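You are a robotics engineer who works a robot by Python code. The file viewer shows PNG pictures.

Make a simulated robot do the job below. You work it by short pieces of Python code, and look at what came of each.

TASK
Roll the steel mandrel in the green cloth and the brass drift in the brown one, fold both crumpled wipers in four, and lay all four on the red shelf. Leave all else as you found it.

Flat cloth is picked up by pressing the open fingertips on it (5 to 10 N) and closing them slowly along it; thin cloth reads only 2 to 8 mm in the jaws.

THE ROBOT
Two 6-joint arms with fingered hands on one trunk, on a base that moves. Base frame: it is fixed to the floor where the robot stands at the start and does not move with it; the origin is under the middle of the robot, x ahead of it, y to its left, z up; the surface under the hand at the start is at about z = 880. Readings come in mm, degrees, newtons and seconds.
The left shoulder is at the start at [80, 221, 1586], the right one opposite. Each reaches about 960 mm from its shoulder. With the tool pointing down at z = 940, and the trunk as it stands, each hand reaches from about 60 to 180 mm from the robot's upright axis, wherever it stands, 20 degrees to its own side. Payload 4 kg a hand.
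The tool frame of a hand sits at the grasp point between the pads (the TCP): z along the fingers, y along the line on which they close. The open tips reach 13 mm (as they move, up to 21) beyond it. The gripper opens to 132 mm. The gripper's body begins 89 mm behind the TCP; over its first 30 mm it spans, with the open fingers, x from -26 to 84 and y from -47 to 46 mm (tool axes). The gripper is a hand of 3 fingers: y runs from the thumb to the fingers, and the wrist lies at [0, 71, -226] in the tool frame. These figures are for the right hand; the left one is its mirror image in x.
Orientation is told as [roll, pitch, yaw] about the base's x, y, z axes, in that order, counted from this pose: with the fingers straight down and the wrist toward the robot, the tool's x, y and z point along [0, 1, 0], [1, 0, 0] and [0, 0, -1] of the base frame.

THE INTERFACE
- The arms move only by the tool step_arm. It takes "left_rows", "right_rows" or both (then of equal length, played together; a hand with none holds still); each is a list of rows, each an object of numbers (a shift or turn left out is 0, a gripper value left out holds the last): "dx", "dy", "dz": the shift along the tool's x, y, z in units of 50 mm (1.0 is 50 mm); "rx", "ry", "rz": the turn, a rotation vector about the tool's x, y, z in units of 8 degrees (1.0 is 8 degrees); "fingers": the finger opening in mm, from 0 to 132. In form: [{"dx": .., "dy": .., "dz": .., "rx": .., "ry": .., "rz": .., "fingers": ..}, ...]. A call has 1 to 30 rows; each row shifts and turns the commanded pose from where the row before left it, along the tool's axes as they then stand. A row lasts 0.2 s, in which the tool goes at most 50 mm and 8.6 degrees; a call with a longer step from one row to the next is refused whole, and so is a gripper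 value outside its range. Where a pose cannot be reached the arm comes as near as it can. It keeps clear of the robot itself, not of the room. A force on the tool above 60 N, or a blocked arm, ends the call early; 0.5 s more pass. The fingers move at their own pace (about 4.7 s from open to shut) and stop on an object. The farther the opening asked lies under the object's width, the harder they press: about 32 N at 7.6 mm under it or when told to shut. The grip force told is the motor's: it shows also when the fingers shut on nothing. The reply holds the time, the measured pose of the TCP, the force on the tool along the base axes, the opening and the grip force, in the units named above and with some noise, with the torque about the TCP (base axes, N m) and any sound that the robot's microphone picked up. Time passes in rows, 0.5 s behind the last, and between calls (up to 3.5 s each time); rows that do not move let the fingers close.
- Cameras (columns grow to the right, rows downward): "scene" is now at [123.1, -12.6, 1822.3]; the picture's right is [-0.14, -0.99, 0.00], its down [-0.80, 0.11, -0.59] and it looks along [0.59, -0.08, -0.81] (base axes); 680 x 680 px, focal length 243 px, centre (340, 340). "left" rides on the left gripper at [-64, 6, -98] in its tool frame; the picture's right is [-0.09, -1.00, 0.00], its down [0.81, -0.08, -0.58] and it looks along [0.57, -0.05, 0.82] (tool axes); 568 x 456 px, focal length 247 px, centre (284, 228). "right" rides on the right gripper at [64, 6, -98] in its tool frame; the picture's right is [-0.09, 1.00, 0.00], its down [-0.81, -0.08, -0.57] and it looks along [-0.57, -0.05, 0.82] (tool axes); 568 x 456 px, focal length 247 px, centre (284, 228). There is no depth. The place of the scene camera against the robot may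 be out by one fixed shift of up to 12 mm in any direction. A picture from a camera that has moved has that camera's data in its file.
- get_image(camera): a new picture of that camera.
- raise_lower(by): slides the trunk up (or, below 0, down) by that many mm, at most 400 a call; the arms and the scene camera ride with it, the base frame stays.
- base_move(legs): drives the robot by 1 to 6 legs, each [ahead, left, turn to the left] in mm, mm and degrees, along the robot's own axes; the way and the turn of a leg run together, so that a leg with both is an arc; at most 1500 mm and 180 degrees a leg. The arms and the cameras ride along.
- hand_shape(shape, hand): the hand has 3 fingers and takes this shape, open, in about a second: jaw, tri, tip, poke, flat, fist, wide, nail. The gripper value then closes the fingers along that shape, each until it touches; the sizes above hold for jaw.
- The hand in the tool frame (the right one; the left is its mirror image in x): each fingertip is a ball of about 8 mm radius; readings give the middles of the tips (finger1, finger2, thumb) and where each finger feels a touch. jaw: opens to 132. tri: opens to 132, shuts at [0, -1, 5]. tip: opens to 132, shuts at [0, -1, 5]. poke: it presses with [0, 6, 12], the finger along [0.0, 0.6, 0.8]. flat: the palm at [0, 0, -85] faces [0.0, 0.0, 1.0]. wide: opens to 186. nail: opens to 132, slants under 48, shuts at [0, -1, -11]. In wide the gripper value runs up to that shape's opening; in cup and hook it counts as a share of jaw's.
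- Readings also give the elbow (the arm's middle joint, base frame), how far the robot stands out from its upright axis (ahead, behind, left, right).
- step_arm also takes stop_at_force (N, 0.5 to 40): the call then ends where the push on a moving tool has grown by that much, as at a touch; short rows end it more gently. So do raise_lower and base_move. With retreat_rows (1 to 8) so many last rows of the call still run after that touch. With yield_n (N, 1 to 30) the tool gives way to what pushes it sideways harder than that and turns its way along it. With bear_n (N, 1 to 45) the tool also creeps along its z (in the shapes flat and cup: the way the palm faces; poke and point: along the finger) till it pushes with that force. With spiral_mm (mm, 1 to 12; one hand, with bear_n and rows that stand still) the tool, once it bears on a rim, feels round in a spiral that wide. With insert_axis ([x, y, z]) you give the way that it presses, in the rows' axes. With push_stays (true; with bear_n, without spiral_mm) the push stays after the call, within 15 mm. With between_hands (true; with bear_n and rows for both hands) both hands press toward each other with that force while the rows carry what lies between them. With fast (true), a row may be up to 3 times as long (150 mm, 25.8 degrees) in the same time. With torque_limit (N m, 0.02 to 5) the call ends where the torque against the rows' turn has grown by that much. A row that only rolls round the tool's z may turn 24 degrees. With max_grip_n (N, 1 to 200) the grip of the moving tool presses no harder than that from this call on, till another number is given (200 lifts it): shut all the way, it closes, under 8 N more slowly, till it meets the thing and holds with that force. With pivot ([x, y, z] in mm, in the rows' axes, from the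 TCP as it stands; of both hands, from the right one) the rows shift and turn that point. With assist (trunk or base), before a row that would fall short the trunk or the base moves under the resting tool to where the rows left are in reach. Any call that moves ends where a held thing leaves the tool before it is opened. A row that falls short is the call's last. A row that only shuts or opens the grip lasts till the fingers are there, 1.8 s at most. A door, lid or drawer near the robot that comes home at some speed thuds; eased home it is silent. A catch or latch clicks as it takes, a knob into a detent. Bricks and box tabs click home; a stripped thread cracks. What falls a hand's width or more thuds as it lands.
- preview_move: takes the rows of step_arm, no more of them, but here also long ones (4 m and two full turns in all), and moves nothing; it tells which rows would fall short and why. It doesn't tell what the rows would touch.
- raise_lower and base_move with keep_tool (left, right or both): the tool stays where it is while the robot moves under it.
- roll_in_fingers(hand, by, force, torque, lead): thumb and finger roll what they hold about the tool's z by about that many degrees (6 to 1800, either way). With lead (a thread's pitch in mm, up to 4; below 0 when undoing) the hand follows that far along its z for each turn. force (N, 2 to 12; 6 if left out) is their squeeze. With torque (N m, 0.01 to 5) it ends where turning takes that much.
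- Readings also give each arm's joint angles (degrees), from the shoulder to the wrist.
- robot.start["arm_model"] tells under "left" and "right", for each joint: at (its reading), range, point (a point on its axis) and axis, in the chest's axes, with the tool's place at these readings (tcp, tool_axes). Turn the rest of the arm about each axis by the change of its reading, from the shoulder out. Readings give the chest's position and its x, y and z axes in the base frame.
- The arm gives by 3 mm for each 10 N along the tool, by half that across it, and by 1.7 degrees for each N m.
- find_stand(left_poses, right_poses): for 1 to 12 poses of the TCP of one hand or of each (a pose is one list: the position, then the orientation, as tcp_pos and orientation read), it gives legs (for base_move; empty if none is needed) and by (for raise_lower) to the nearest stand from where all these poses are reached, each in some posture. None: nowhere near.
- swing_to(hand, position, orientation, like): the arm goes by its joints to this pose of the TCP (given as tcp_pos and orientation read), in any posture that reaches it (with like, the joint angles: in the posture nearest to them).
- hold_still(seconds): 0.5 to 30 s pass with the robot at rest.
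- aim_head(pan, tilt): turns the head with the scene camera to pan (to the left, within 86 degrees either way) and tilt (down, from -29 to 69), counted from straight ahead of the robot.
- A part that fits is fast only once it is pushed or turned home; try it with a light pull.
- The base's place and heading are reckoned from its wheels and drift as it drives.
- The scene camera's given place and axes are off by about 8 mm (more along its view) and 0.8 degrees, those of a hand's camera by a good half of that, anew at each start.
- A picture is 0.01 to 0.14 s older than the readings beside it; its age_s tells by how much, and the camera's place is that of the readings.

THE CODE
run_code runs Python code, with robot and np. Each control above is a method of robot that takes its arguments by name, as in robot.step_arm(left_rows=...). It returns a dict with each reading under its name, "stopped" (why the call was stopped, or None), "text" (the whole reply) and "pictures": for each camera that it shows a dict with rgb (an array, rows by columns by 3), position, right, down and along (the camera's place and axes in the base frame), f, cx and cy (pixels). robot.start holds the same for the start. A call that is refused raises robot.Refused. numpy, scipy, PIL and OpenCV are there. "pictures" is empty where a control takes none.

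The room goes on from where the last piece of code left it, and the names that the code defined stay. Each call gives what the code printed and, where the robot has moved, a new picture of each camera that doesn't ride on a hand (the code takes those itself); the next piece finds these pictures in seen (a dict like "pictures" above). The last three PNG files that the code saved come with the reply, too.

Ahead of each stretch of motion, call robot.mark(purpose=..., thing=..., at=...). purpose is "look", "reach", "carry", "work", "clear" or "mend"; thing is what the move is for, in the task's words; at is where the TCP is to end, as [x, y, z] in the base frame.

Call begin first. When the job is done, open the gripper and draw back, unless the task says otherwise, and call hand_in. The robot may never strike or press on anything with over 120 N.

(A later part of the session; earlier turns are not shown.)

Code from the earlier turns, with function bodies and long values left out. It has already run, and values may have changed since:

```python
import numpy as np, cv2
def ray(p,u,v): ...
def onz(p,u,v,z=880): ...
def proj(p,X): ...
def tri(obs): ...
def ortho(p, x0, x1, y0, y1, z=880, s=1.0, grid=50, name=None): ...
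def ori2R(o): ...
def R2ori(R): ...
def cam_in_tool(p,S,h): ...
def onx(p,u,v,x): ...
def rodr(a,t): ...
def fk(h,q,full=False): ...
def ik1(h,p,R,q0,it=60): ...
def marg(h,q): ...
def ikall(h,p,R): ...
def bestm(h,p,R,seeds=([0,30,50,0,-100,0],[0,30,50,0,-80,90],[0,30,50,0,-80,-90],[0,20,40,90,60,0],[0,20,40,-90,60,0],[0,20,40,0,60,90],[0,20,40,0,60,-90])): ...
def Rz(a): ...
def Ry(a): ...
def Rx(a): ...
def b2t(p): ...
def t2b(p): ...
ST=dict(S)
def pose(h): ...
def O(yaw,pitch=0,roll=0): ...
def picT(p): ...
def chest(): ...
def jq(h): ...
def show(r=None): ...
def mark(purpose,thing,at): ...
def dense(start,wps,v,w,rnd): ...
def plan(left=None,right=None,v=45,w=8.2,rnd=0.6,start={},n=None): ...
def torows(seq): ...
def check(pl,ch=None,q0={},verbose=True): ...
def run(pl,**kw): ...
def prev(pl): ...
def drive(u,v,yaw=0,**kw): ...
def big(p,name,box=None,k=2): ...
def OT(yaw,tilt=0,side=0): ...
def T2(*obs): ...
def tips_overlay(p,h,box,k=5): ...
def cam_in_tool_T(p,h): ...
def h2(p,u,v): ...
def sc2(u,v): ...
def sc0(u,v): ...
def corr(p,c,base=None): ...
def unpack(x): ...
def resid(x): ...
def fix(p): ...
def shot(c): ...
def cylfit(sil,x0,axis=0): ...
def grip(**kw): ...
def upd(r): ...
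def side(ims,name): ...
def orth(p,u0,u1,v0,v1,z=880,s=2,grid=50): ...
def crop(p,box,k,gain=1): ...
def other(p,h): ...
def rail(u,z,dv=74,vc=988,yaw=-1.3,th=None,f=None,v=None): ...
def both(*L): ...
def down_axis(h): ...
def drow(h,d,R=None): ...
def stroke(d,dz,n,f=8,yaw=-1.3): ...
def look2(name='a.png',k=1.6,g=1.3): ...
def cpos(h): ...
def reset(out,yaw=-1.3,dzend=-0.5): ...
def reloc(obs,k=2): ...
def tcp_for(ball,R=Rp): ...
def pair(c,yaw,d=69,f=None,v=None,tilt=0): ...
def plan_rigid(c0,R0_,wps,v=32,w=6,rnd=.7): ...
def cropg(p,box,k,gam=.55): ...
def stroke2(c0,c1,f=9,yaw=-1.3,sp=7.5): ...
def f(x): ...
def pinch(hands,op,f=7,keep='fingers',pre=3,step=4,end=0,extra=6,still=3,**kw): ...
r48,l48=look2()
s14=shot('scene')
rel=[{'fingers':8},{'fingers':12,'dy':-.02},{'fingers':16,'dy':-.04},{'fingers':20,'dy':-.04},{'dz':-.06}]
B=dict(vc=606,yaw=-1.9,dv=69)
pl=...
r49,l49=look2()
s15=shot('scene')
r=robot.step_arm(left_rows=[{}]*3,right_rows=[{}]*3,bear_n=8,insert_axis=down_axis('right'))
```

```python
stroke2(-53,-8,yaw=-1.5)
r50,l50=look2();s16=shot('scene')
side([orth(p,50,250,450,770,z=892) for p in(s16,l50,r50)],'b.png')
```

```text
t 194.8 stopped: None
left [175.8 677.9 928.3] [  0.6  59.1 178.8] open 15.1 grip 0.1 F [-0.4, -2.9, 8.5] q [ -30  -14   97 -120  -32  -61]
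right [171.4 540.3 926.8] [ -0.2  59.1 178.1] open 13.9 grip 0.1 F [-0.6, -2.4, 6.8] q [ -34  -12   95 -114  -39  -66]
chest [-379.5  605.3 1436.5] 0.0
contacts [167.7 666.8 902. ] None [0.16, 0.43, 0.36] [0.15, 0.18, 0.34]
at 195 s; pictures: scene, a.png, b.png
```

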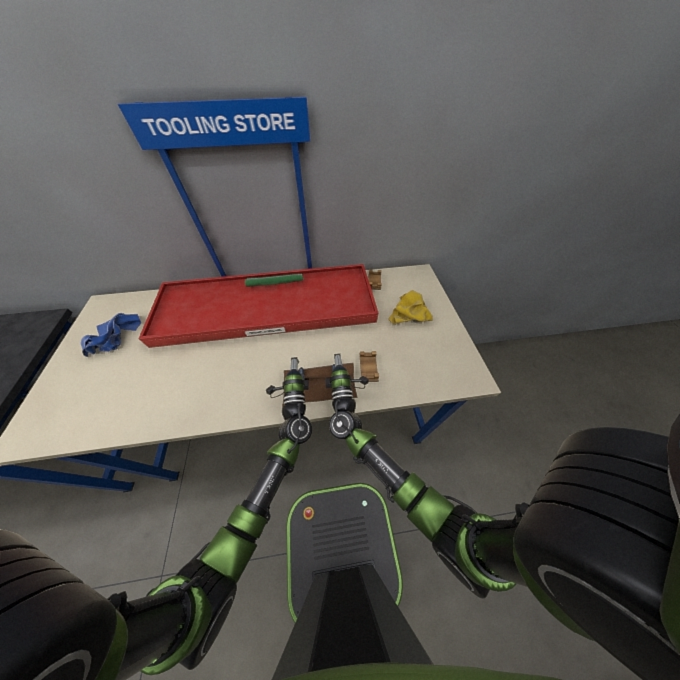

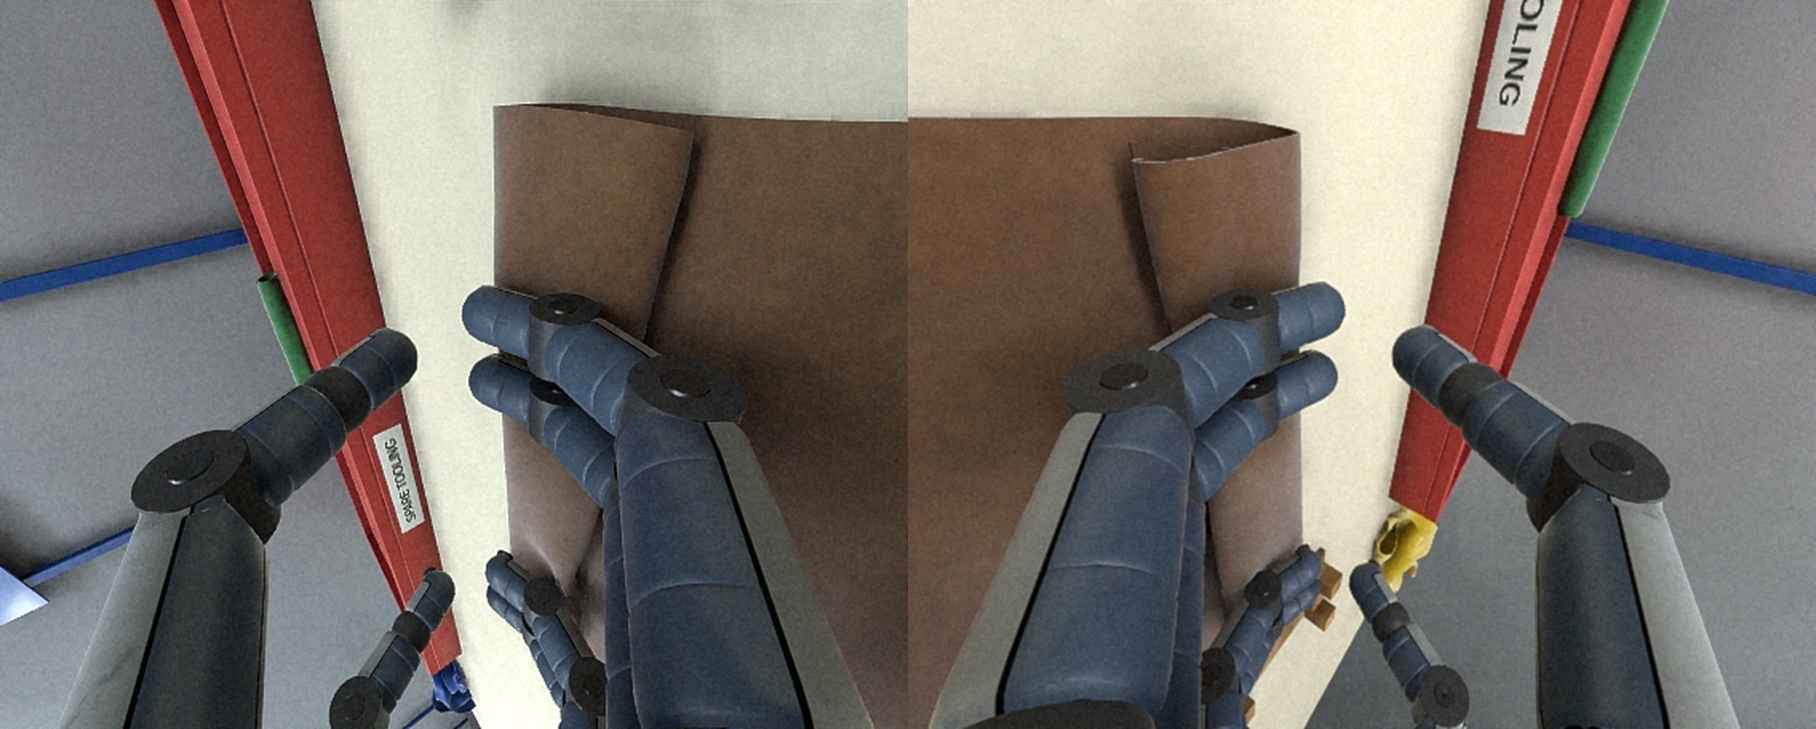

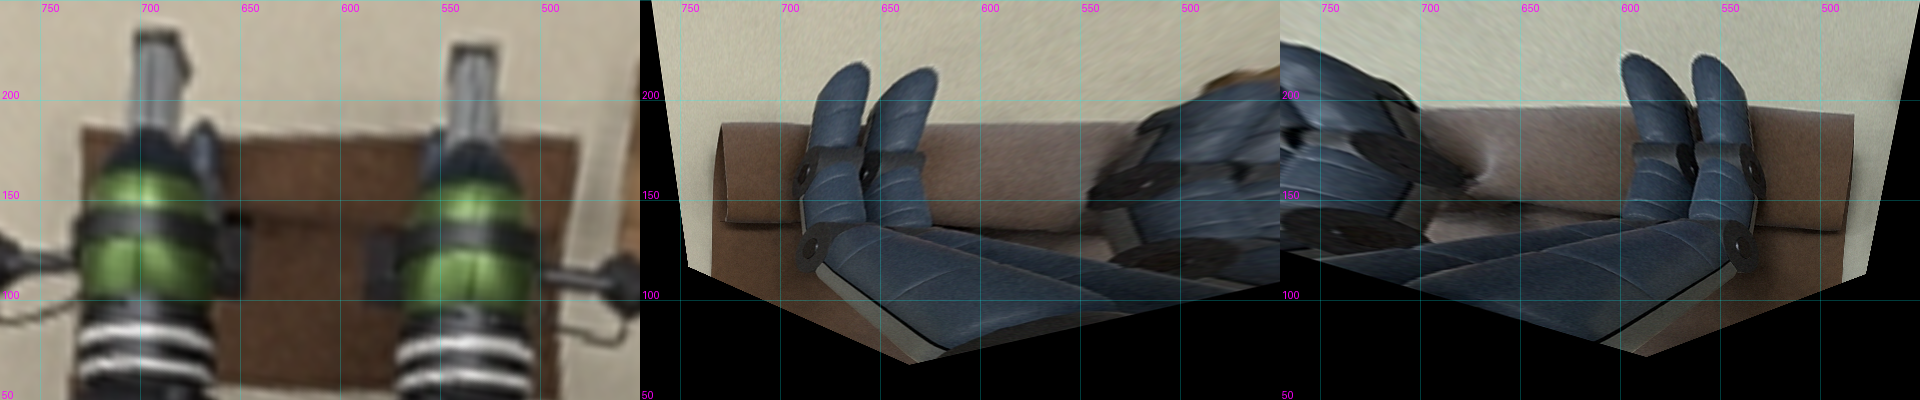

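```python
mark('work','brown cloth',[118,541,927])
reset(50,yaw=-1.5,dzend=-1)
stroke2(-55,-5,yaw=-1.5)
r51,l51=look2();s17=shot('scene')
side([orth(p,0,200,450,770,z=892) for p in(s17,l51,r51)],'b.png')
```

```text
t 198.6 stopped: None
left [226.3 676.5 927.4] [  0.3  58.8 178.5] open 13.3 grip 0.1 F [-0.7, -1.4, 9.8] q [ -26   -7   90 -122  -28  -58]
right [222.8 538.3 927.8] [ -0.1  58.4 178.2] open 13.4 grip 0.1 F [2.0, -2.2, 14.3] q [ -29   -6   90 -115  -34  -65]
chest [-379.5  605.7 1436.6] 0.0
contacts [176.6 667.6 903.3] [171.2 540.3 902. ] [0.18, 0.74, 0.25] [0.12, 0.79, 0.19]
t 202.1 stopped: None
left [121.9 680.2 925.4] [  0.1  59.1 178.4] open 13.7 grip 0.0 F [-0.4, -1.6, 5.3] q [ -36  -20  101 -117  -39  -63]
right [117.9 542.6 927.5] [ -0.3  59.1 178.1] open 13.9 grip 0.1 F [-0.1, -0.3, 5.8] q [ -41  -19  100 -111  -46  -69]
chest [-379.3  605.9 1436.5] 0.0
contacts None None [0.24, 0.41, 0.32] [0.12, 0.13, 0.2]
at 202 s; pictures: scene, a.png, b.png
```

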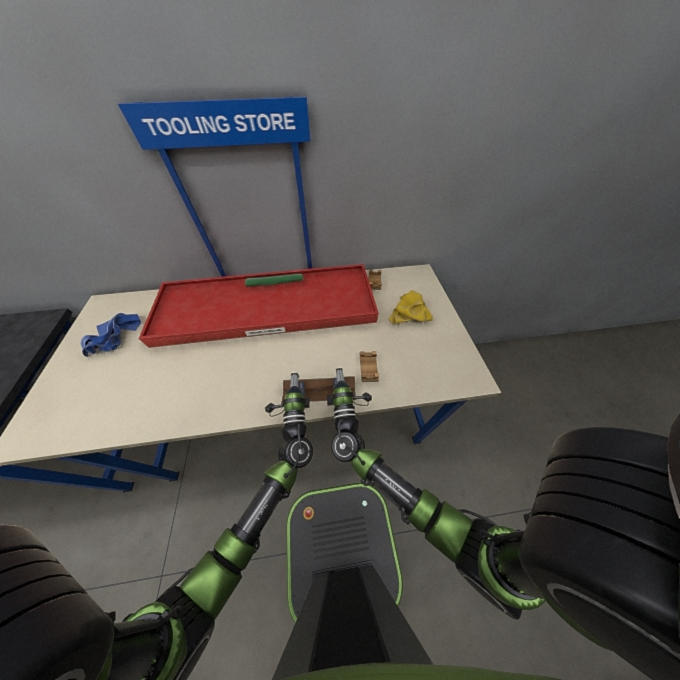

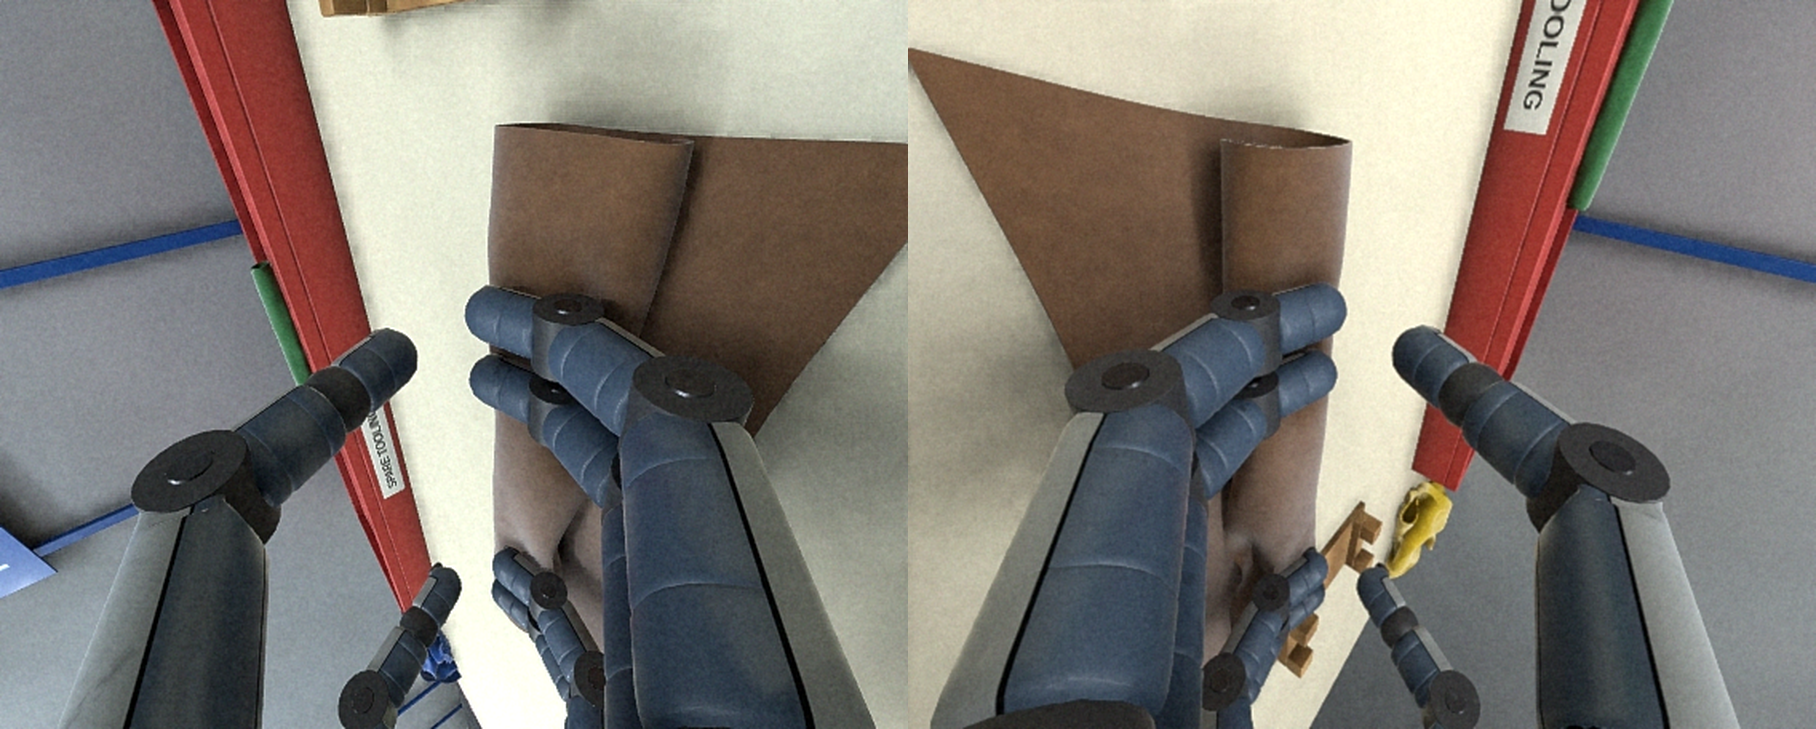

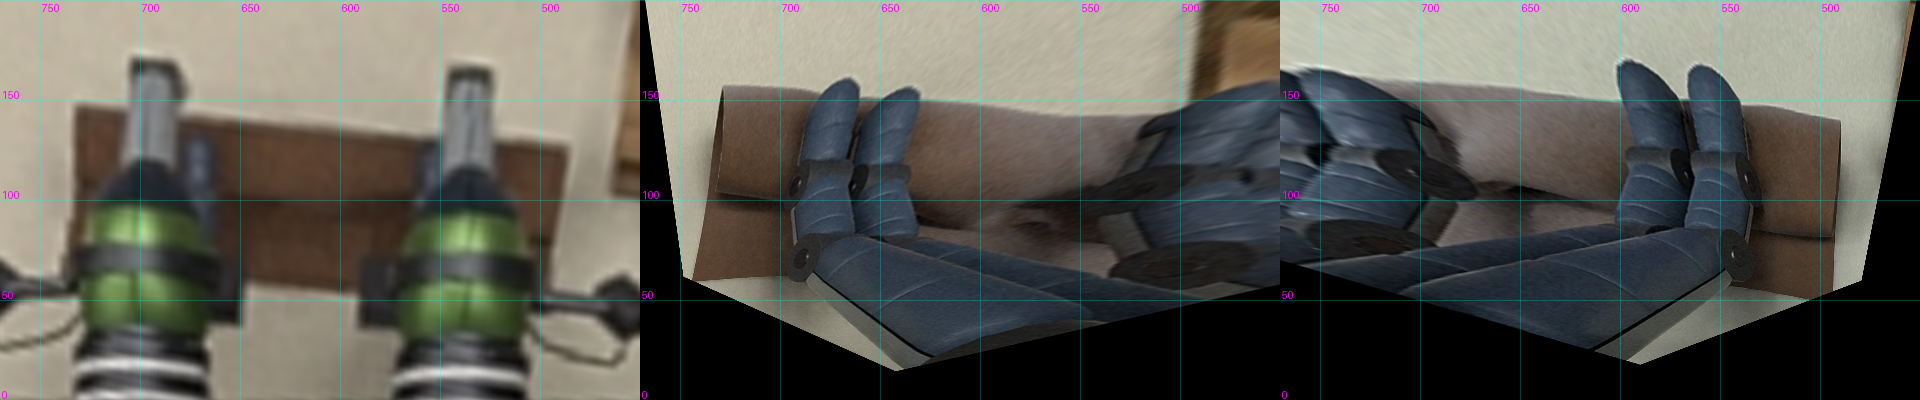

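```python
def reset2(outs,dz,order=('left','right'),yaw=-1.5):
    def rr(h):
        prof=[(0,7),(.12,14),(.42,17),(.74,16),(.95,10),(1,3.5+dz[h]*.5),(1,dz[h])];rows=[];a=(0,0)
        for b in prof:
            rows.append(drow(h,Rz(yaw)@np.array([(b[0]-a[0])*outs[h],0,b[1]-a[1]])));a=b
        return rows
    a,b=order
    r=robot.step_arm(**{a+'_rows':rr(a)+[{}]*8,b+'_rows':[{}]*8+rr(b)});show(r)
    print('contacts',cpos('left'),cpos('right'),ST['left_torque'],ST['right_torque'])
mark('work','brown cloth',[66,544,927])
reset2(dict(left=58,right=48),dict(left=1,right=0))
r52,l52=look2();s18=shot('scene')
side([orth(p,0,200,450,770,z=892) for p in(s18,l52,r52)],'b.png')
```

```text
t 206.2 stopped: None
left [180.3 678.4 928.6] [  0.2  58.7 178.5] open 14.8 grip 0.1 F [1.1, -1.6, 11.4] q [ -29  -13   96 -119  -32  -62]
right [165.1 540.8 927.9] [ -0.3  58.7 178.1] open 12.1 grip 0.1 F [-0.9, -1.7, 9.8] q [ -35  -13   96 -113  -39  -68]
chest [-379.6  605.5 1436.6] 0.0
contacts None [119.3 542.3 902.7] [0.19, 0.82, 0.28] [0.13, 0.5, 0.24]
at 206 s; pictures: scene, a.png, b.png
```

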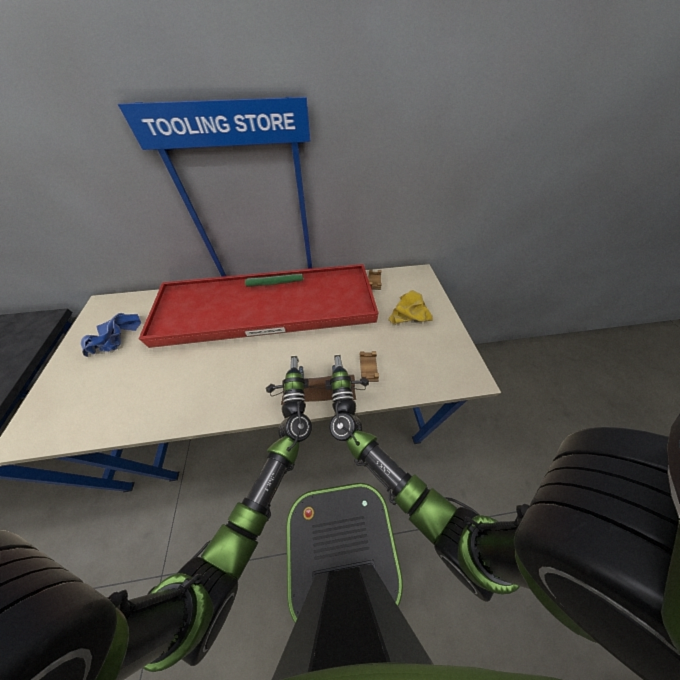

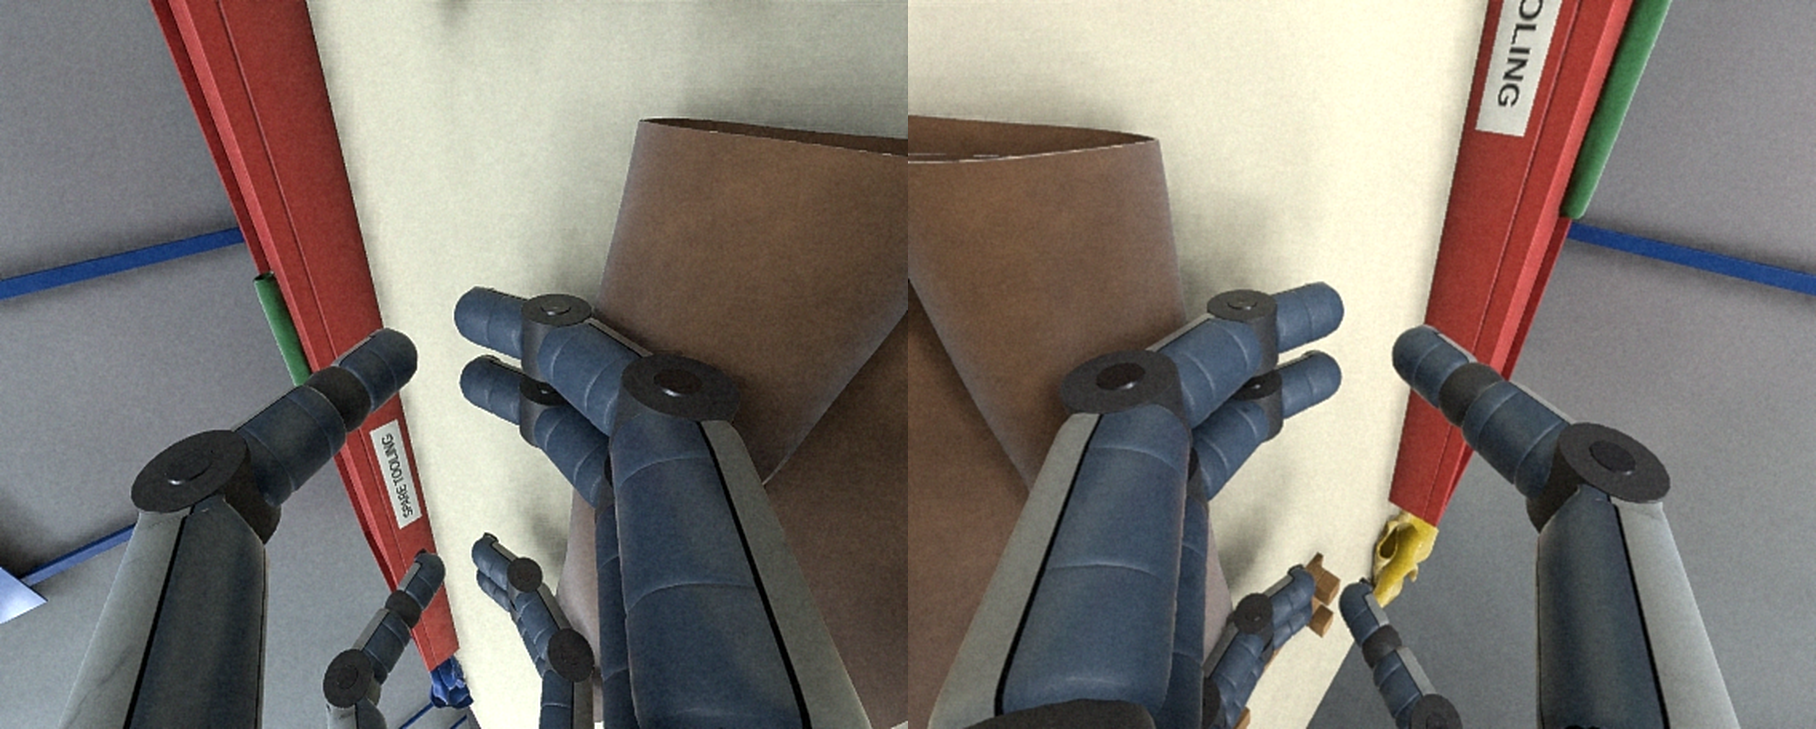

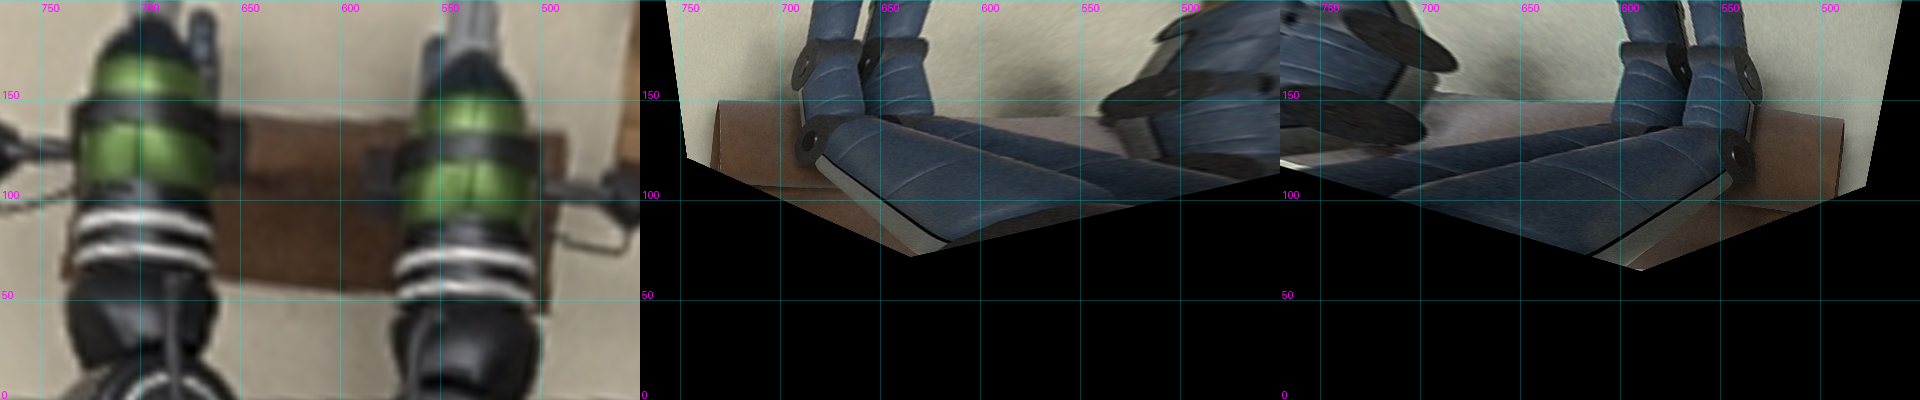

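```python
stroke2(-47,-10,yaw=-3)
r53,l53=look2()
print(pose('left')[0],pose('right')[0])
reset2(dict(left=38,right=38),dict(left=0.5,right=0.5),yaw=-3)
r54,l54=look2();s19=shot('scene')
side([orth(p,0,200,450,770,z=890) for p in(s19,l53,r53)],'b.png')
```

```text
t 209.1 stopped: None
left [103.3 683.4 929.2] [  0.4  59.1 178.6] open 15.0 grip 0.0 F [0.1, -1.8, 6.9] q [ -38  -23  104 -116  -40  -64]
right [ 88.  545.9 929.4] [ -0.1  59.1 178.2] open 13.7 grip 0.1 F [-1.0, -0.7, 6.5] q [ -47  -22  103 -109  -51  -71]
chest [-379.8  605.7 1436.5] 0.0
contacts [ 91.8 672.3 902.5] None [0.21, 0.39, 0.36] [0.04, 0.15, 0.12]
[103.3 683.4 929.2] [ 88.  545.9 929.4]
t 212.8 stopped: None
left [141.7 681.4 929.7] [  0.3  58.9 178.5] open 15.0 grip 0.1 F [0.4, -1.5, 8.4] q [ -33  -18  101 -117  -35  -63]
right [126.2 543.7 929.6] [ -0.2  58.8 178.2] open 12.5 grip 0.0 F [-0.5, -2.0, 6.1] q [ -40  -18  100 -110  -45  -70]
chest [-379.1  605.7 1436.6] 0.0
contacts [ 97.  671.8 901.8] None [0.2, 0.67, 0.32] [0.11, 0.32, 0.3]
at 213 s; pictures: scene, a.png, b.png
```

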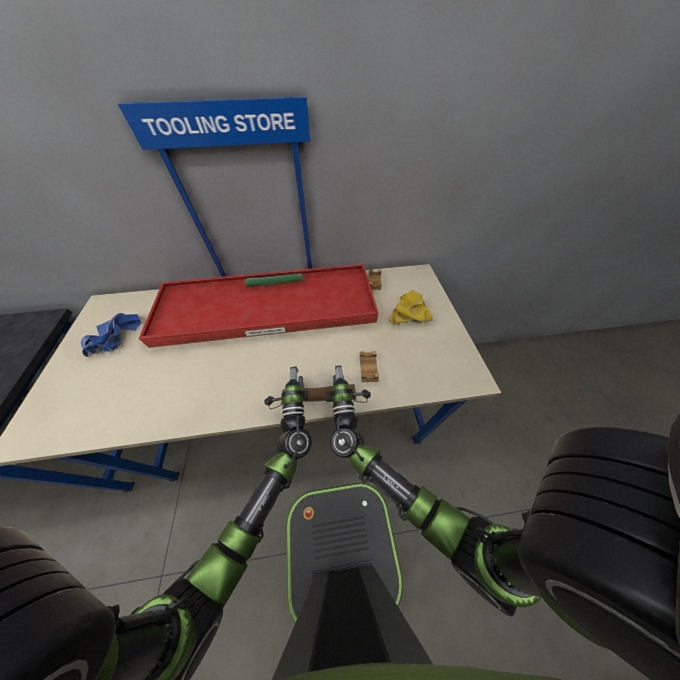

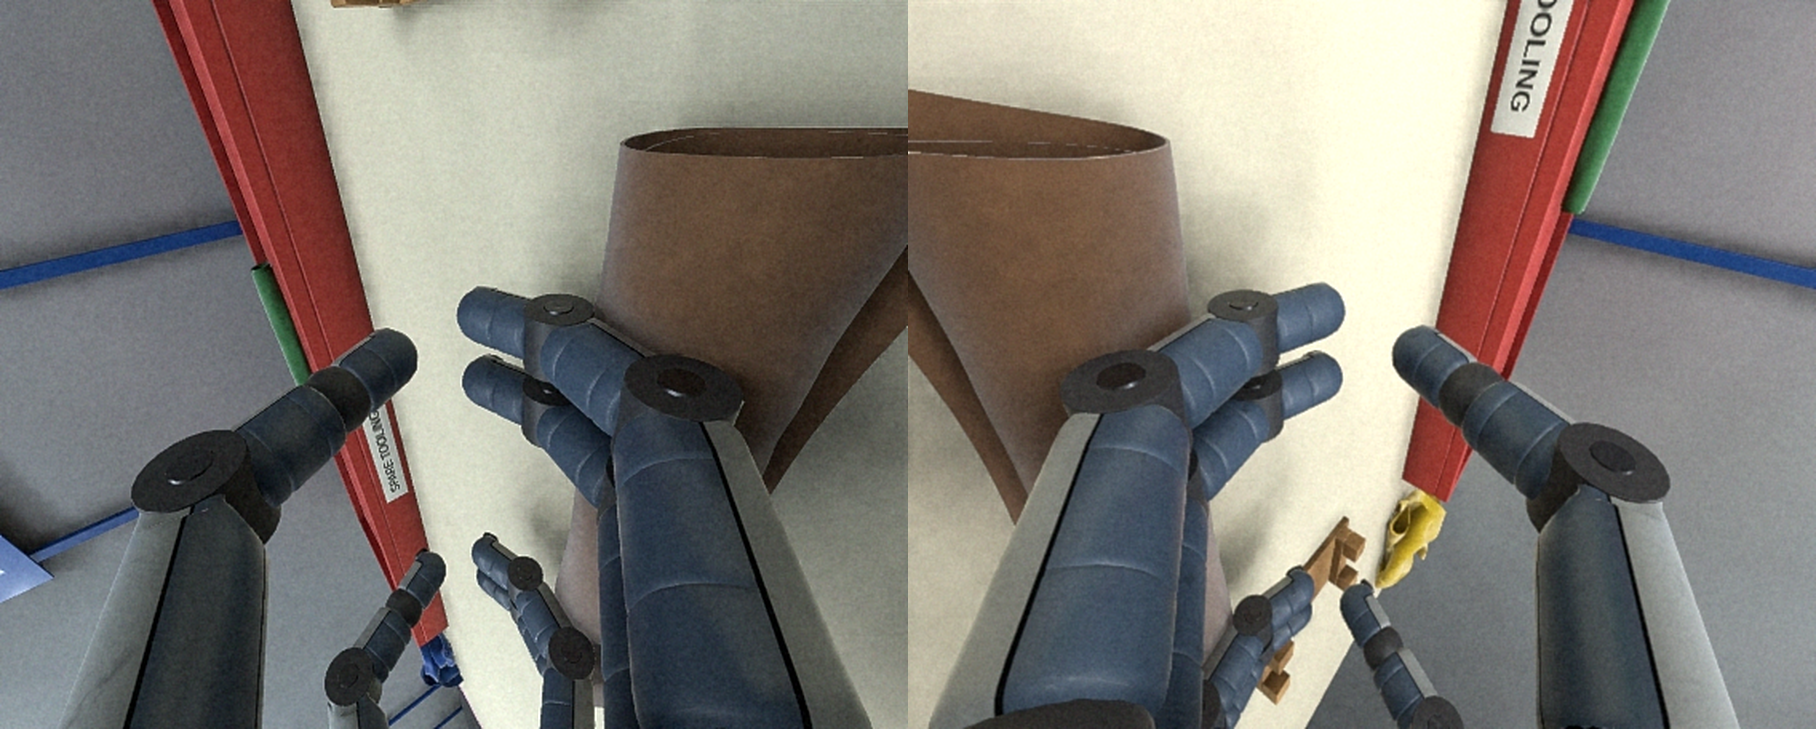

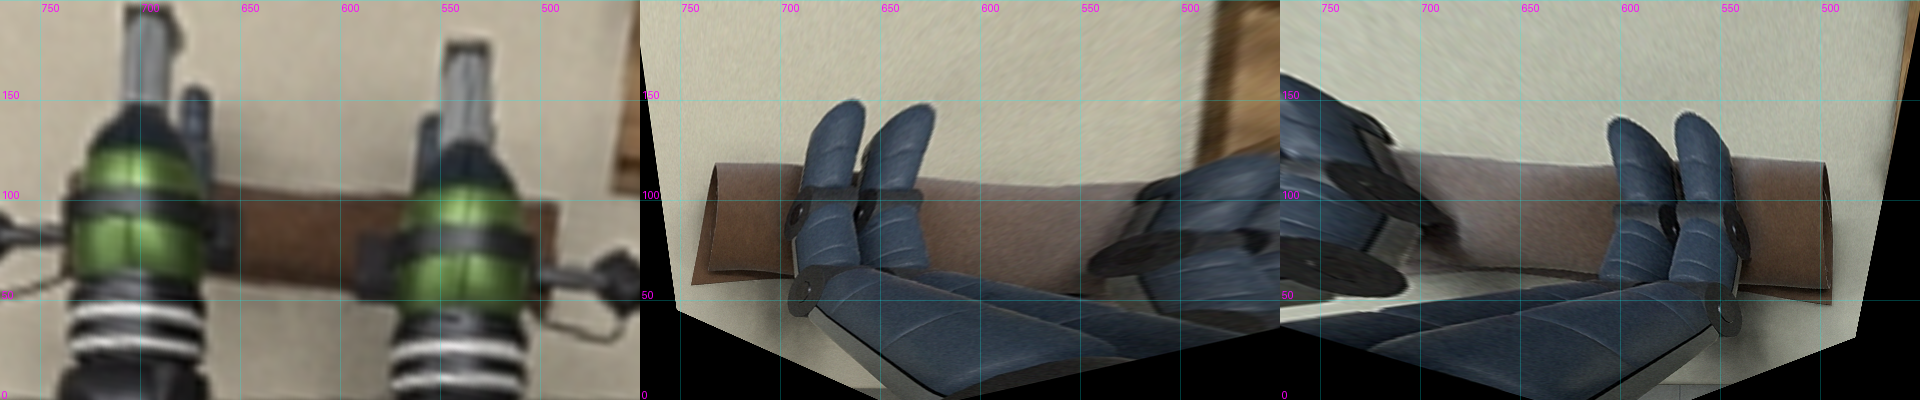

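```python
stroke2(-45,-13,yaw=-3)
r55,l55=look2();s20=shot('scene')
side([orth(p,-20,180,450,770,z=890) for p in(s20,l55,r55)],'b.png')
```

```text
t 215.3 stopped: None
left [ 74.  684.9 931.3] [  0.4  59.  178.6] open 15.6 grip 0.1 F [-0.4, -1.5, 9.0] q [ -43  -26  106 -114  -45  -66]
right [ 59.  547.8 929.3] [ -0.2  59.1 178.2] open 13.9 grip 0.0 F [-0.5, -1.8, 7.5] q [ -53  -24  104 -107  -57  -72]
chest [-380.3  605.7 1436.5] 0.0
contacts None [ 49.2 535.9 903.1] [0.2, 0.54, 0.27] [0.13, 0.23, 0.27]
at 215 s; pictures: scene, a.png, b.png
```

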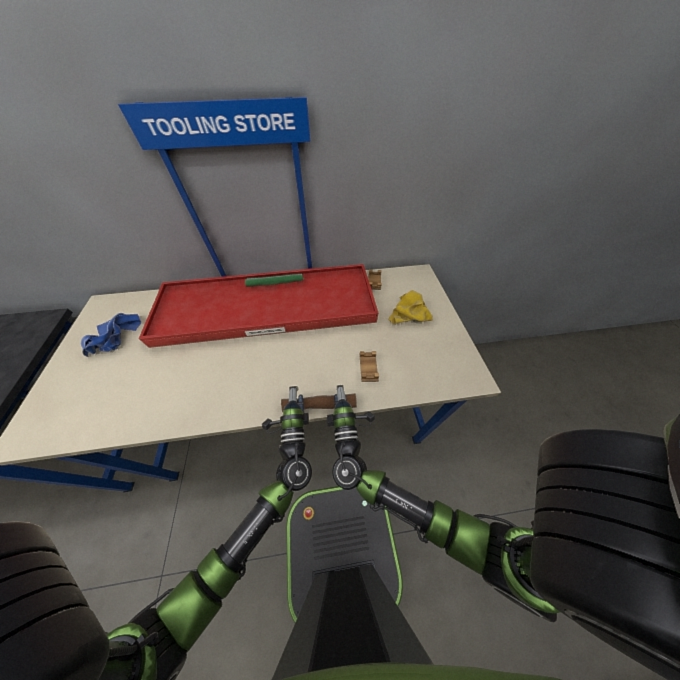

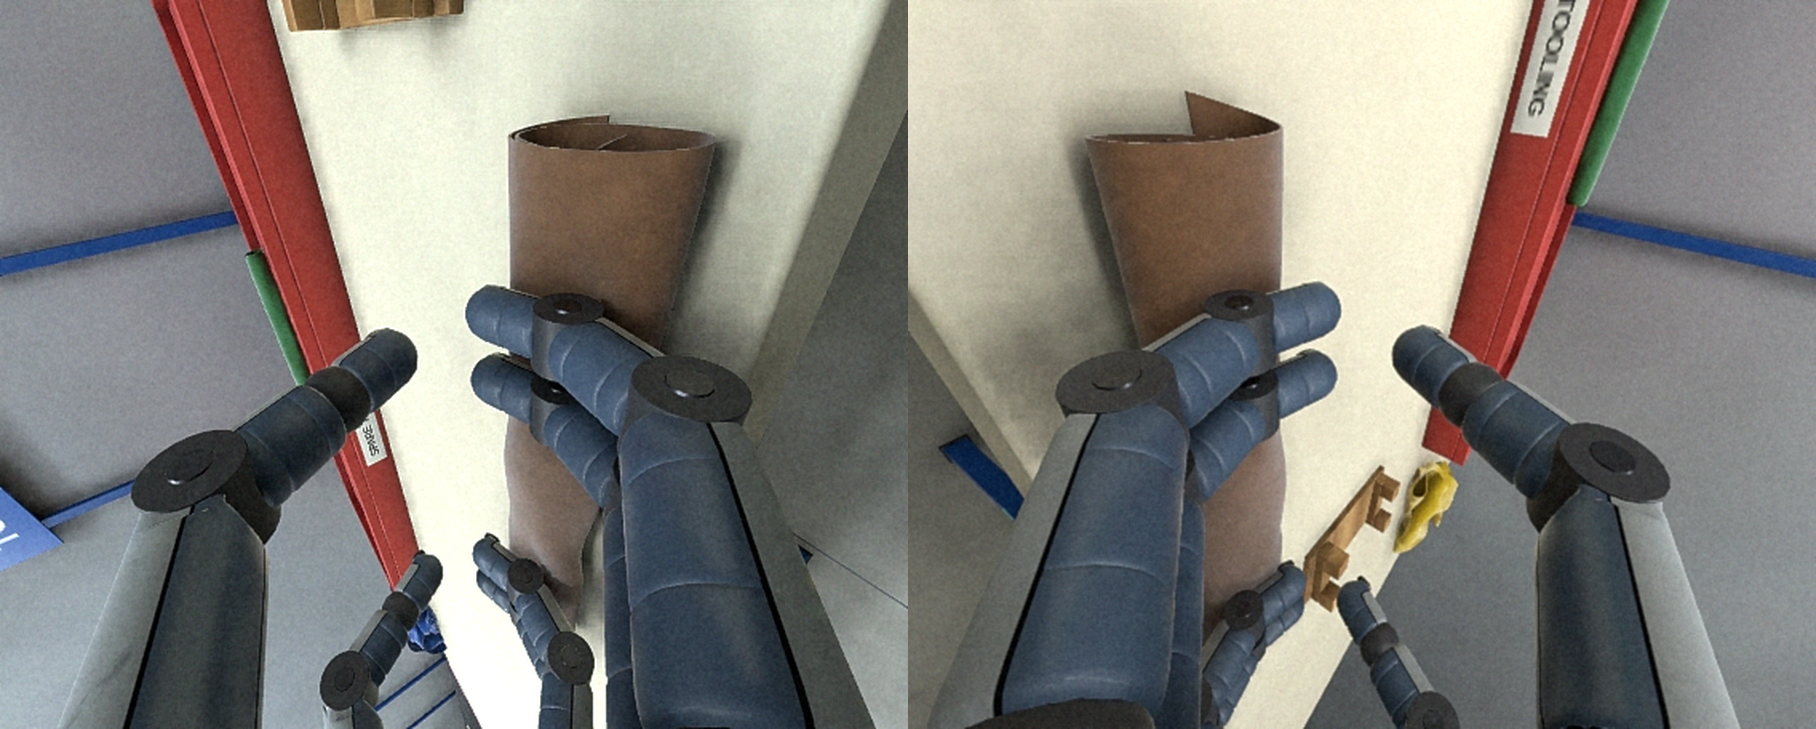

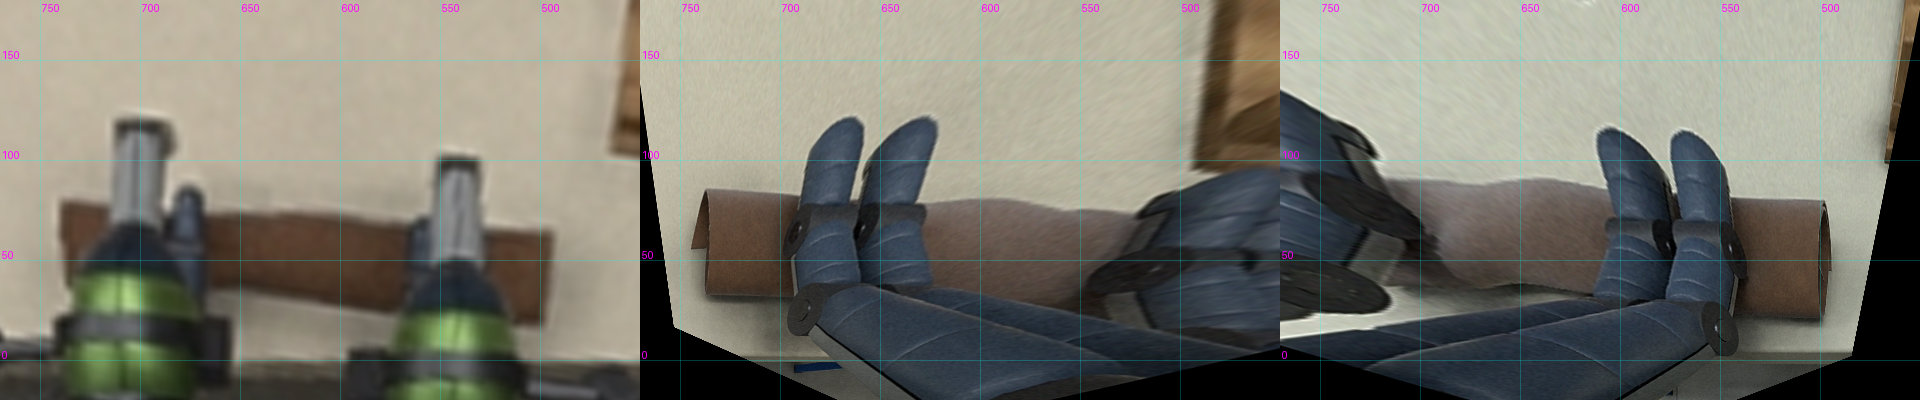

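```python
yb=-3.8;cb=np.array([54.5,612,894.8])
G=pair(cb,yb,d=68)
def regrip_path(h):
    p,R=pose(h);g,Rg,_=G[h]
    return plan(**{h:[(p+[0,0,20],Rz(yb)@OT(180,54),22),(g+[0,0,62],Rz(yb)@OT(180,24),48),(g+[0,0,42],Rg,58),(g+[0,0,2.0],Rg,58,22)]},v=30)[h]
a=regrip_path('left');b=regrip_path('right');ov=4
pl=dict(left=a+[a[-1]]*(len(b)-1-ov),right=[b[0]]*(len(a)-1-ov)+b);print(len(pl['left']),len(pl['right']))
pl['right']=[(p,R,f) for p,R,f in pl['right']]
check(pl);prev(pl)
```

```text
23 23
left rows 22 err 0.0 margin 13.8 jump 20 qend [ -26   -8  114  -15  -69 -157] wrist [ -11.  684. 1117.]
right rows 22 err 0.0 margin 23.3 jump 14 qend [ -30   -8  113  -22  -72 -146] wrist [ -21.  549. 1117.]
arm gap 136
every row is in reach
left fingertips at the last pose, as now bent (base frame): [[600.0, 266.0, 888.0], [597.0, 243.0, 887.0], [630.0, 250.0, 889.0]]
right fingertips at the last pose, as now bent (base frame): [[577.0, 108.0, 888.0], [581.0, 131.0, 888.0], [611.0, 115.0, 889.0]]
at 215 s; pictures: scene
```

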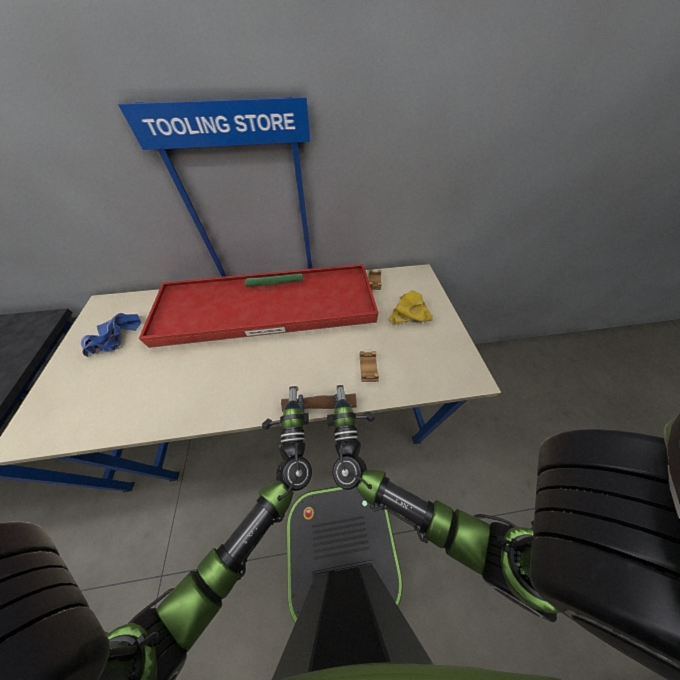

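```python
mark('reach','brown cloth',G['right'][0])
run(pl)
r56,l56=look2()
side([orth(p,-20,180,450,770,z=890,s=2.5) for p in(l56,r56)],'b.png')
```

```text
t 220.3 stopped: None
left [ 59.9 680.3 894.7] [ -0.3   0.1 176. ] open 57.5 grip 0.0 F [-0.2, -0.2, 3.5] q [ -26   -8  115  -16  -69 -157]
right [ 51.2 543.8 894.6] [ -0.1  -0.1 175.9] open 57.9 grip 0.1 F [-0.1, -0.6, 3.4] q [ -30   -8  114  -22  -73 -145]
chest [-378.1  605.6 1436.5] 0.0
at 220 s; pictures: scene, a.png, b.png
```

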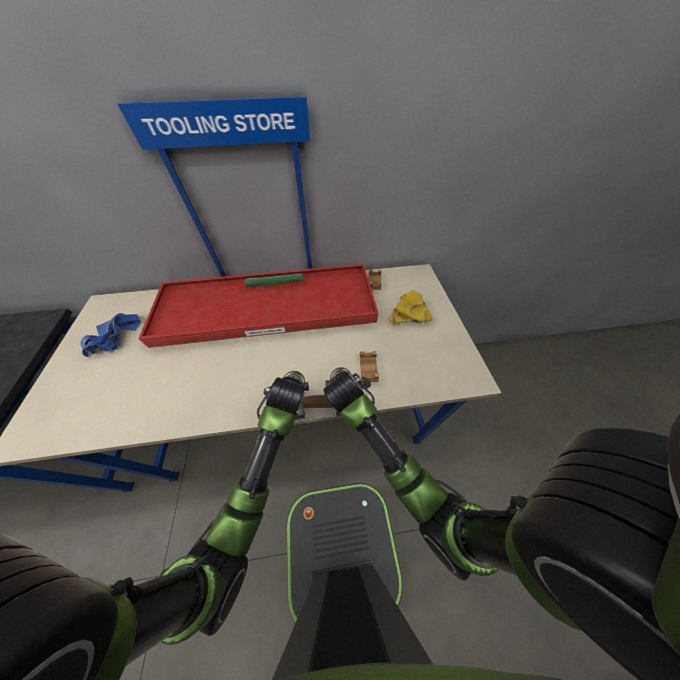

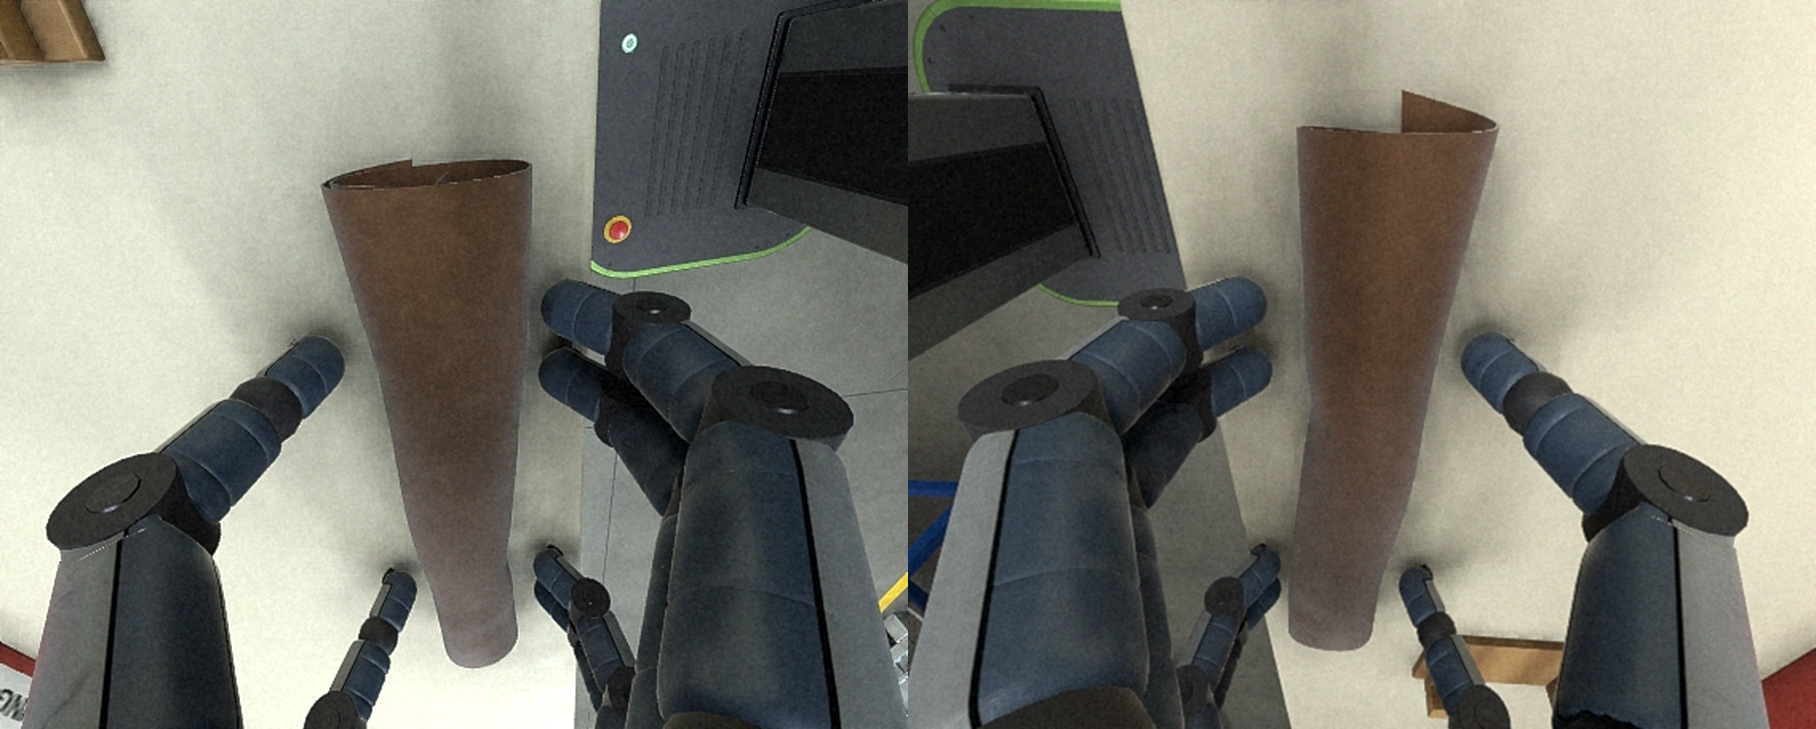

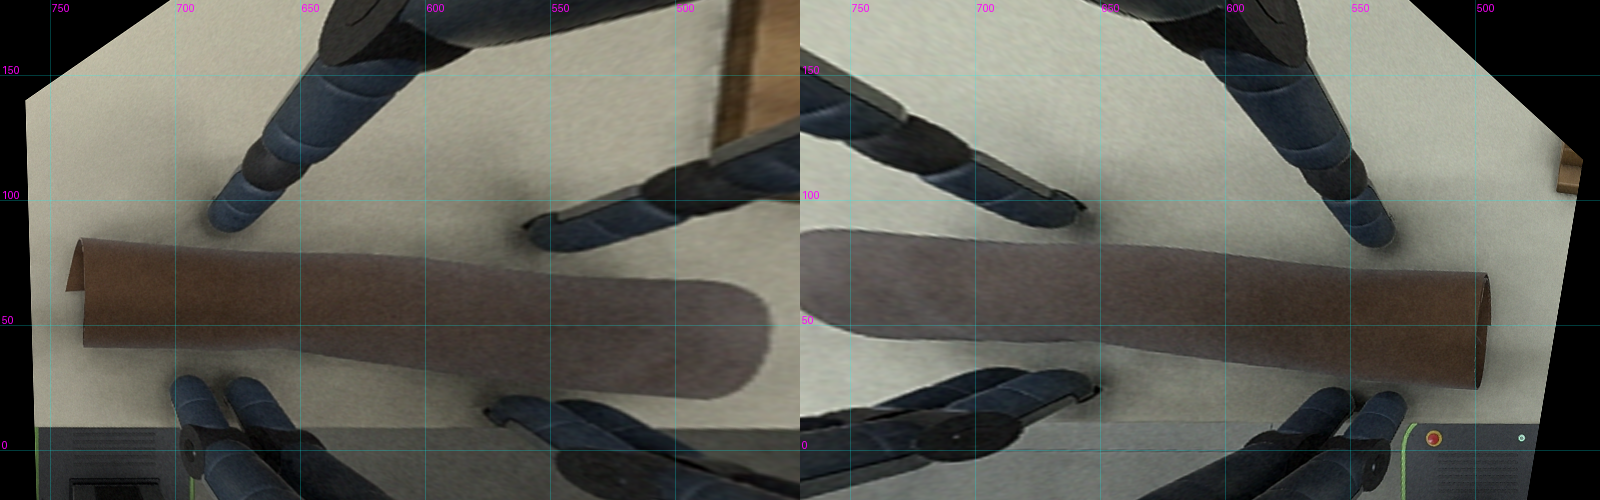

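```python
import inspect
ps=shot('scene'); big(ps,'s.png')
look2('h.png')
print(pose('left'),pose('right'))
```

```text
(array([ 59.9, 680.3, 894.7]), array([[-0.1, -1. ,  0. ],
       [-1. ,  0.1,  0. ],
       [-0. , -0. , -1. ]])) (array([ 51.2, 543.8, 894.6]), array([[-0.1, -1. , -0. ],
       [-1. ,  0.1,  0. ],
       [-0. ,  0. , -1. ]]))
at 220 s; pictures: s.png, h.png
```

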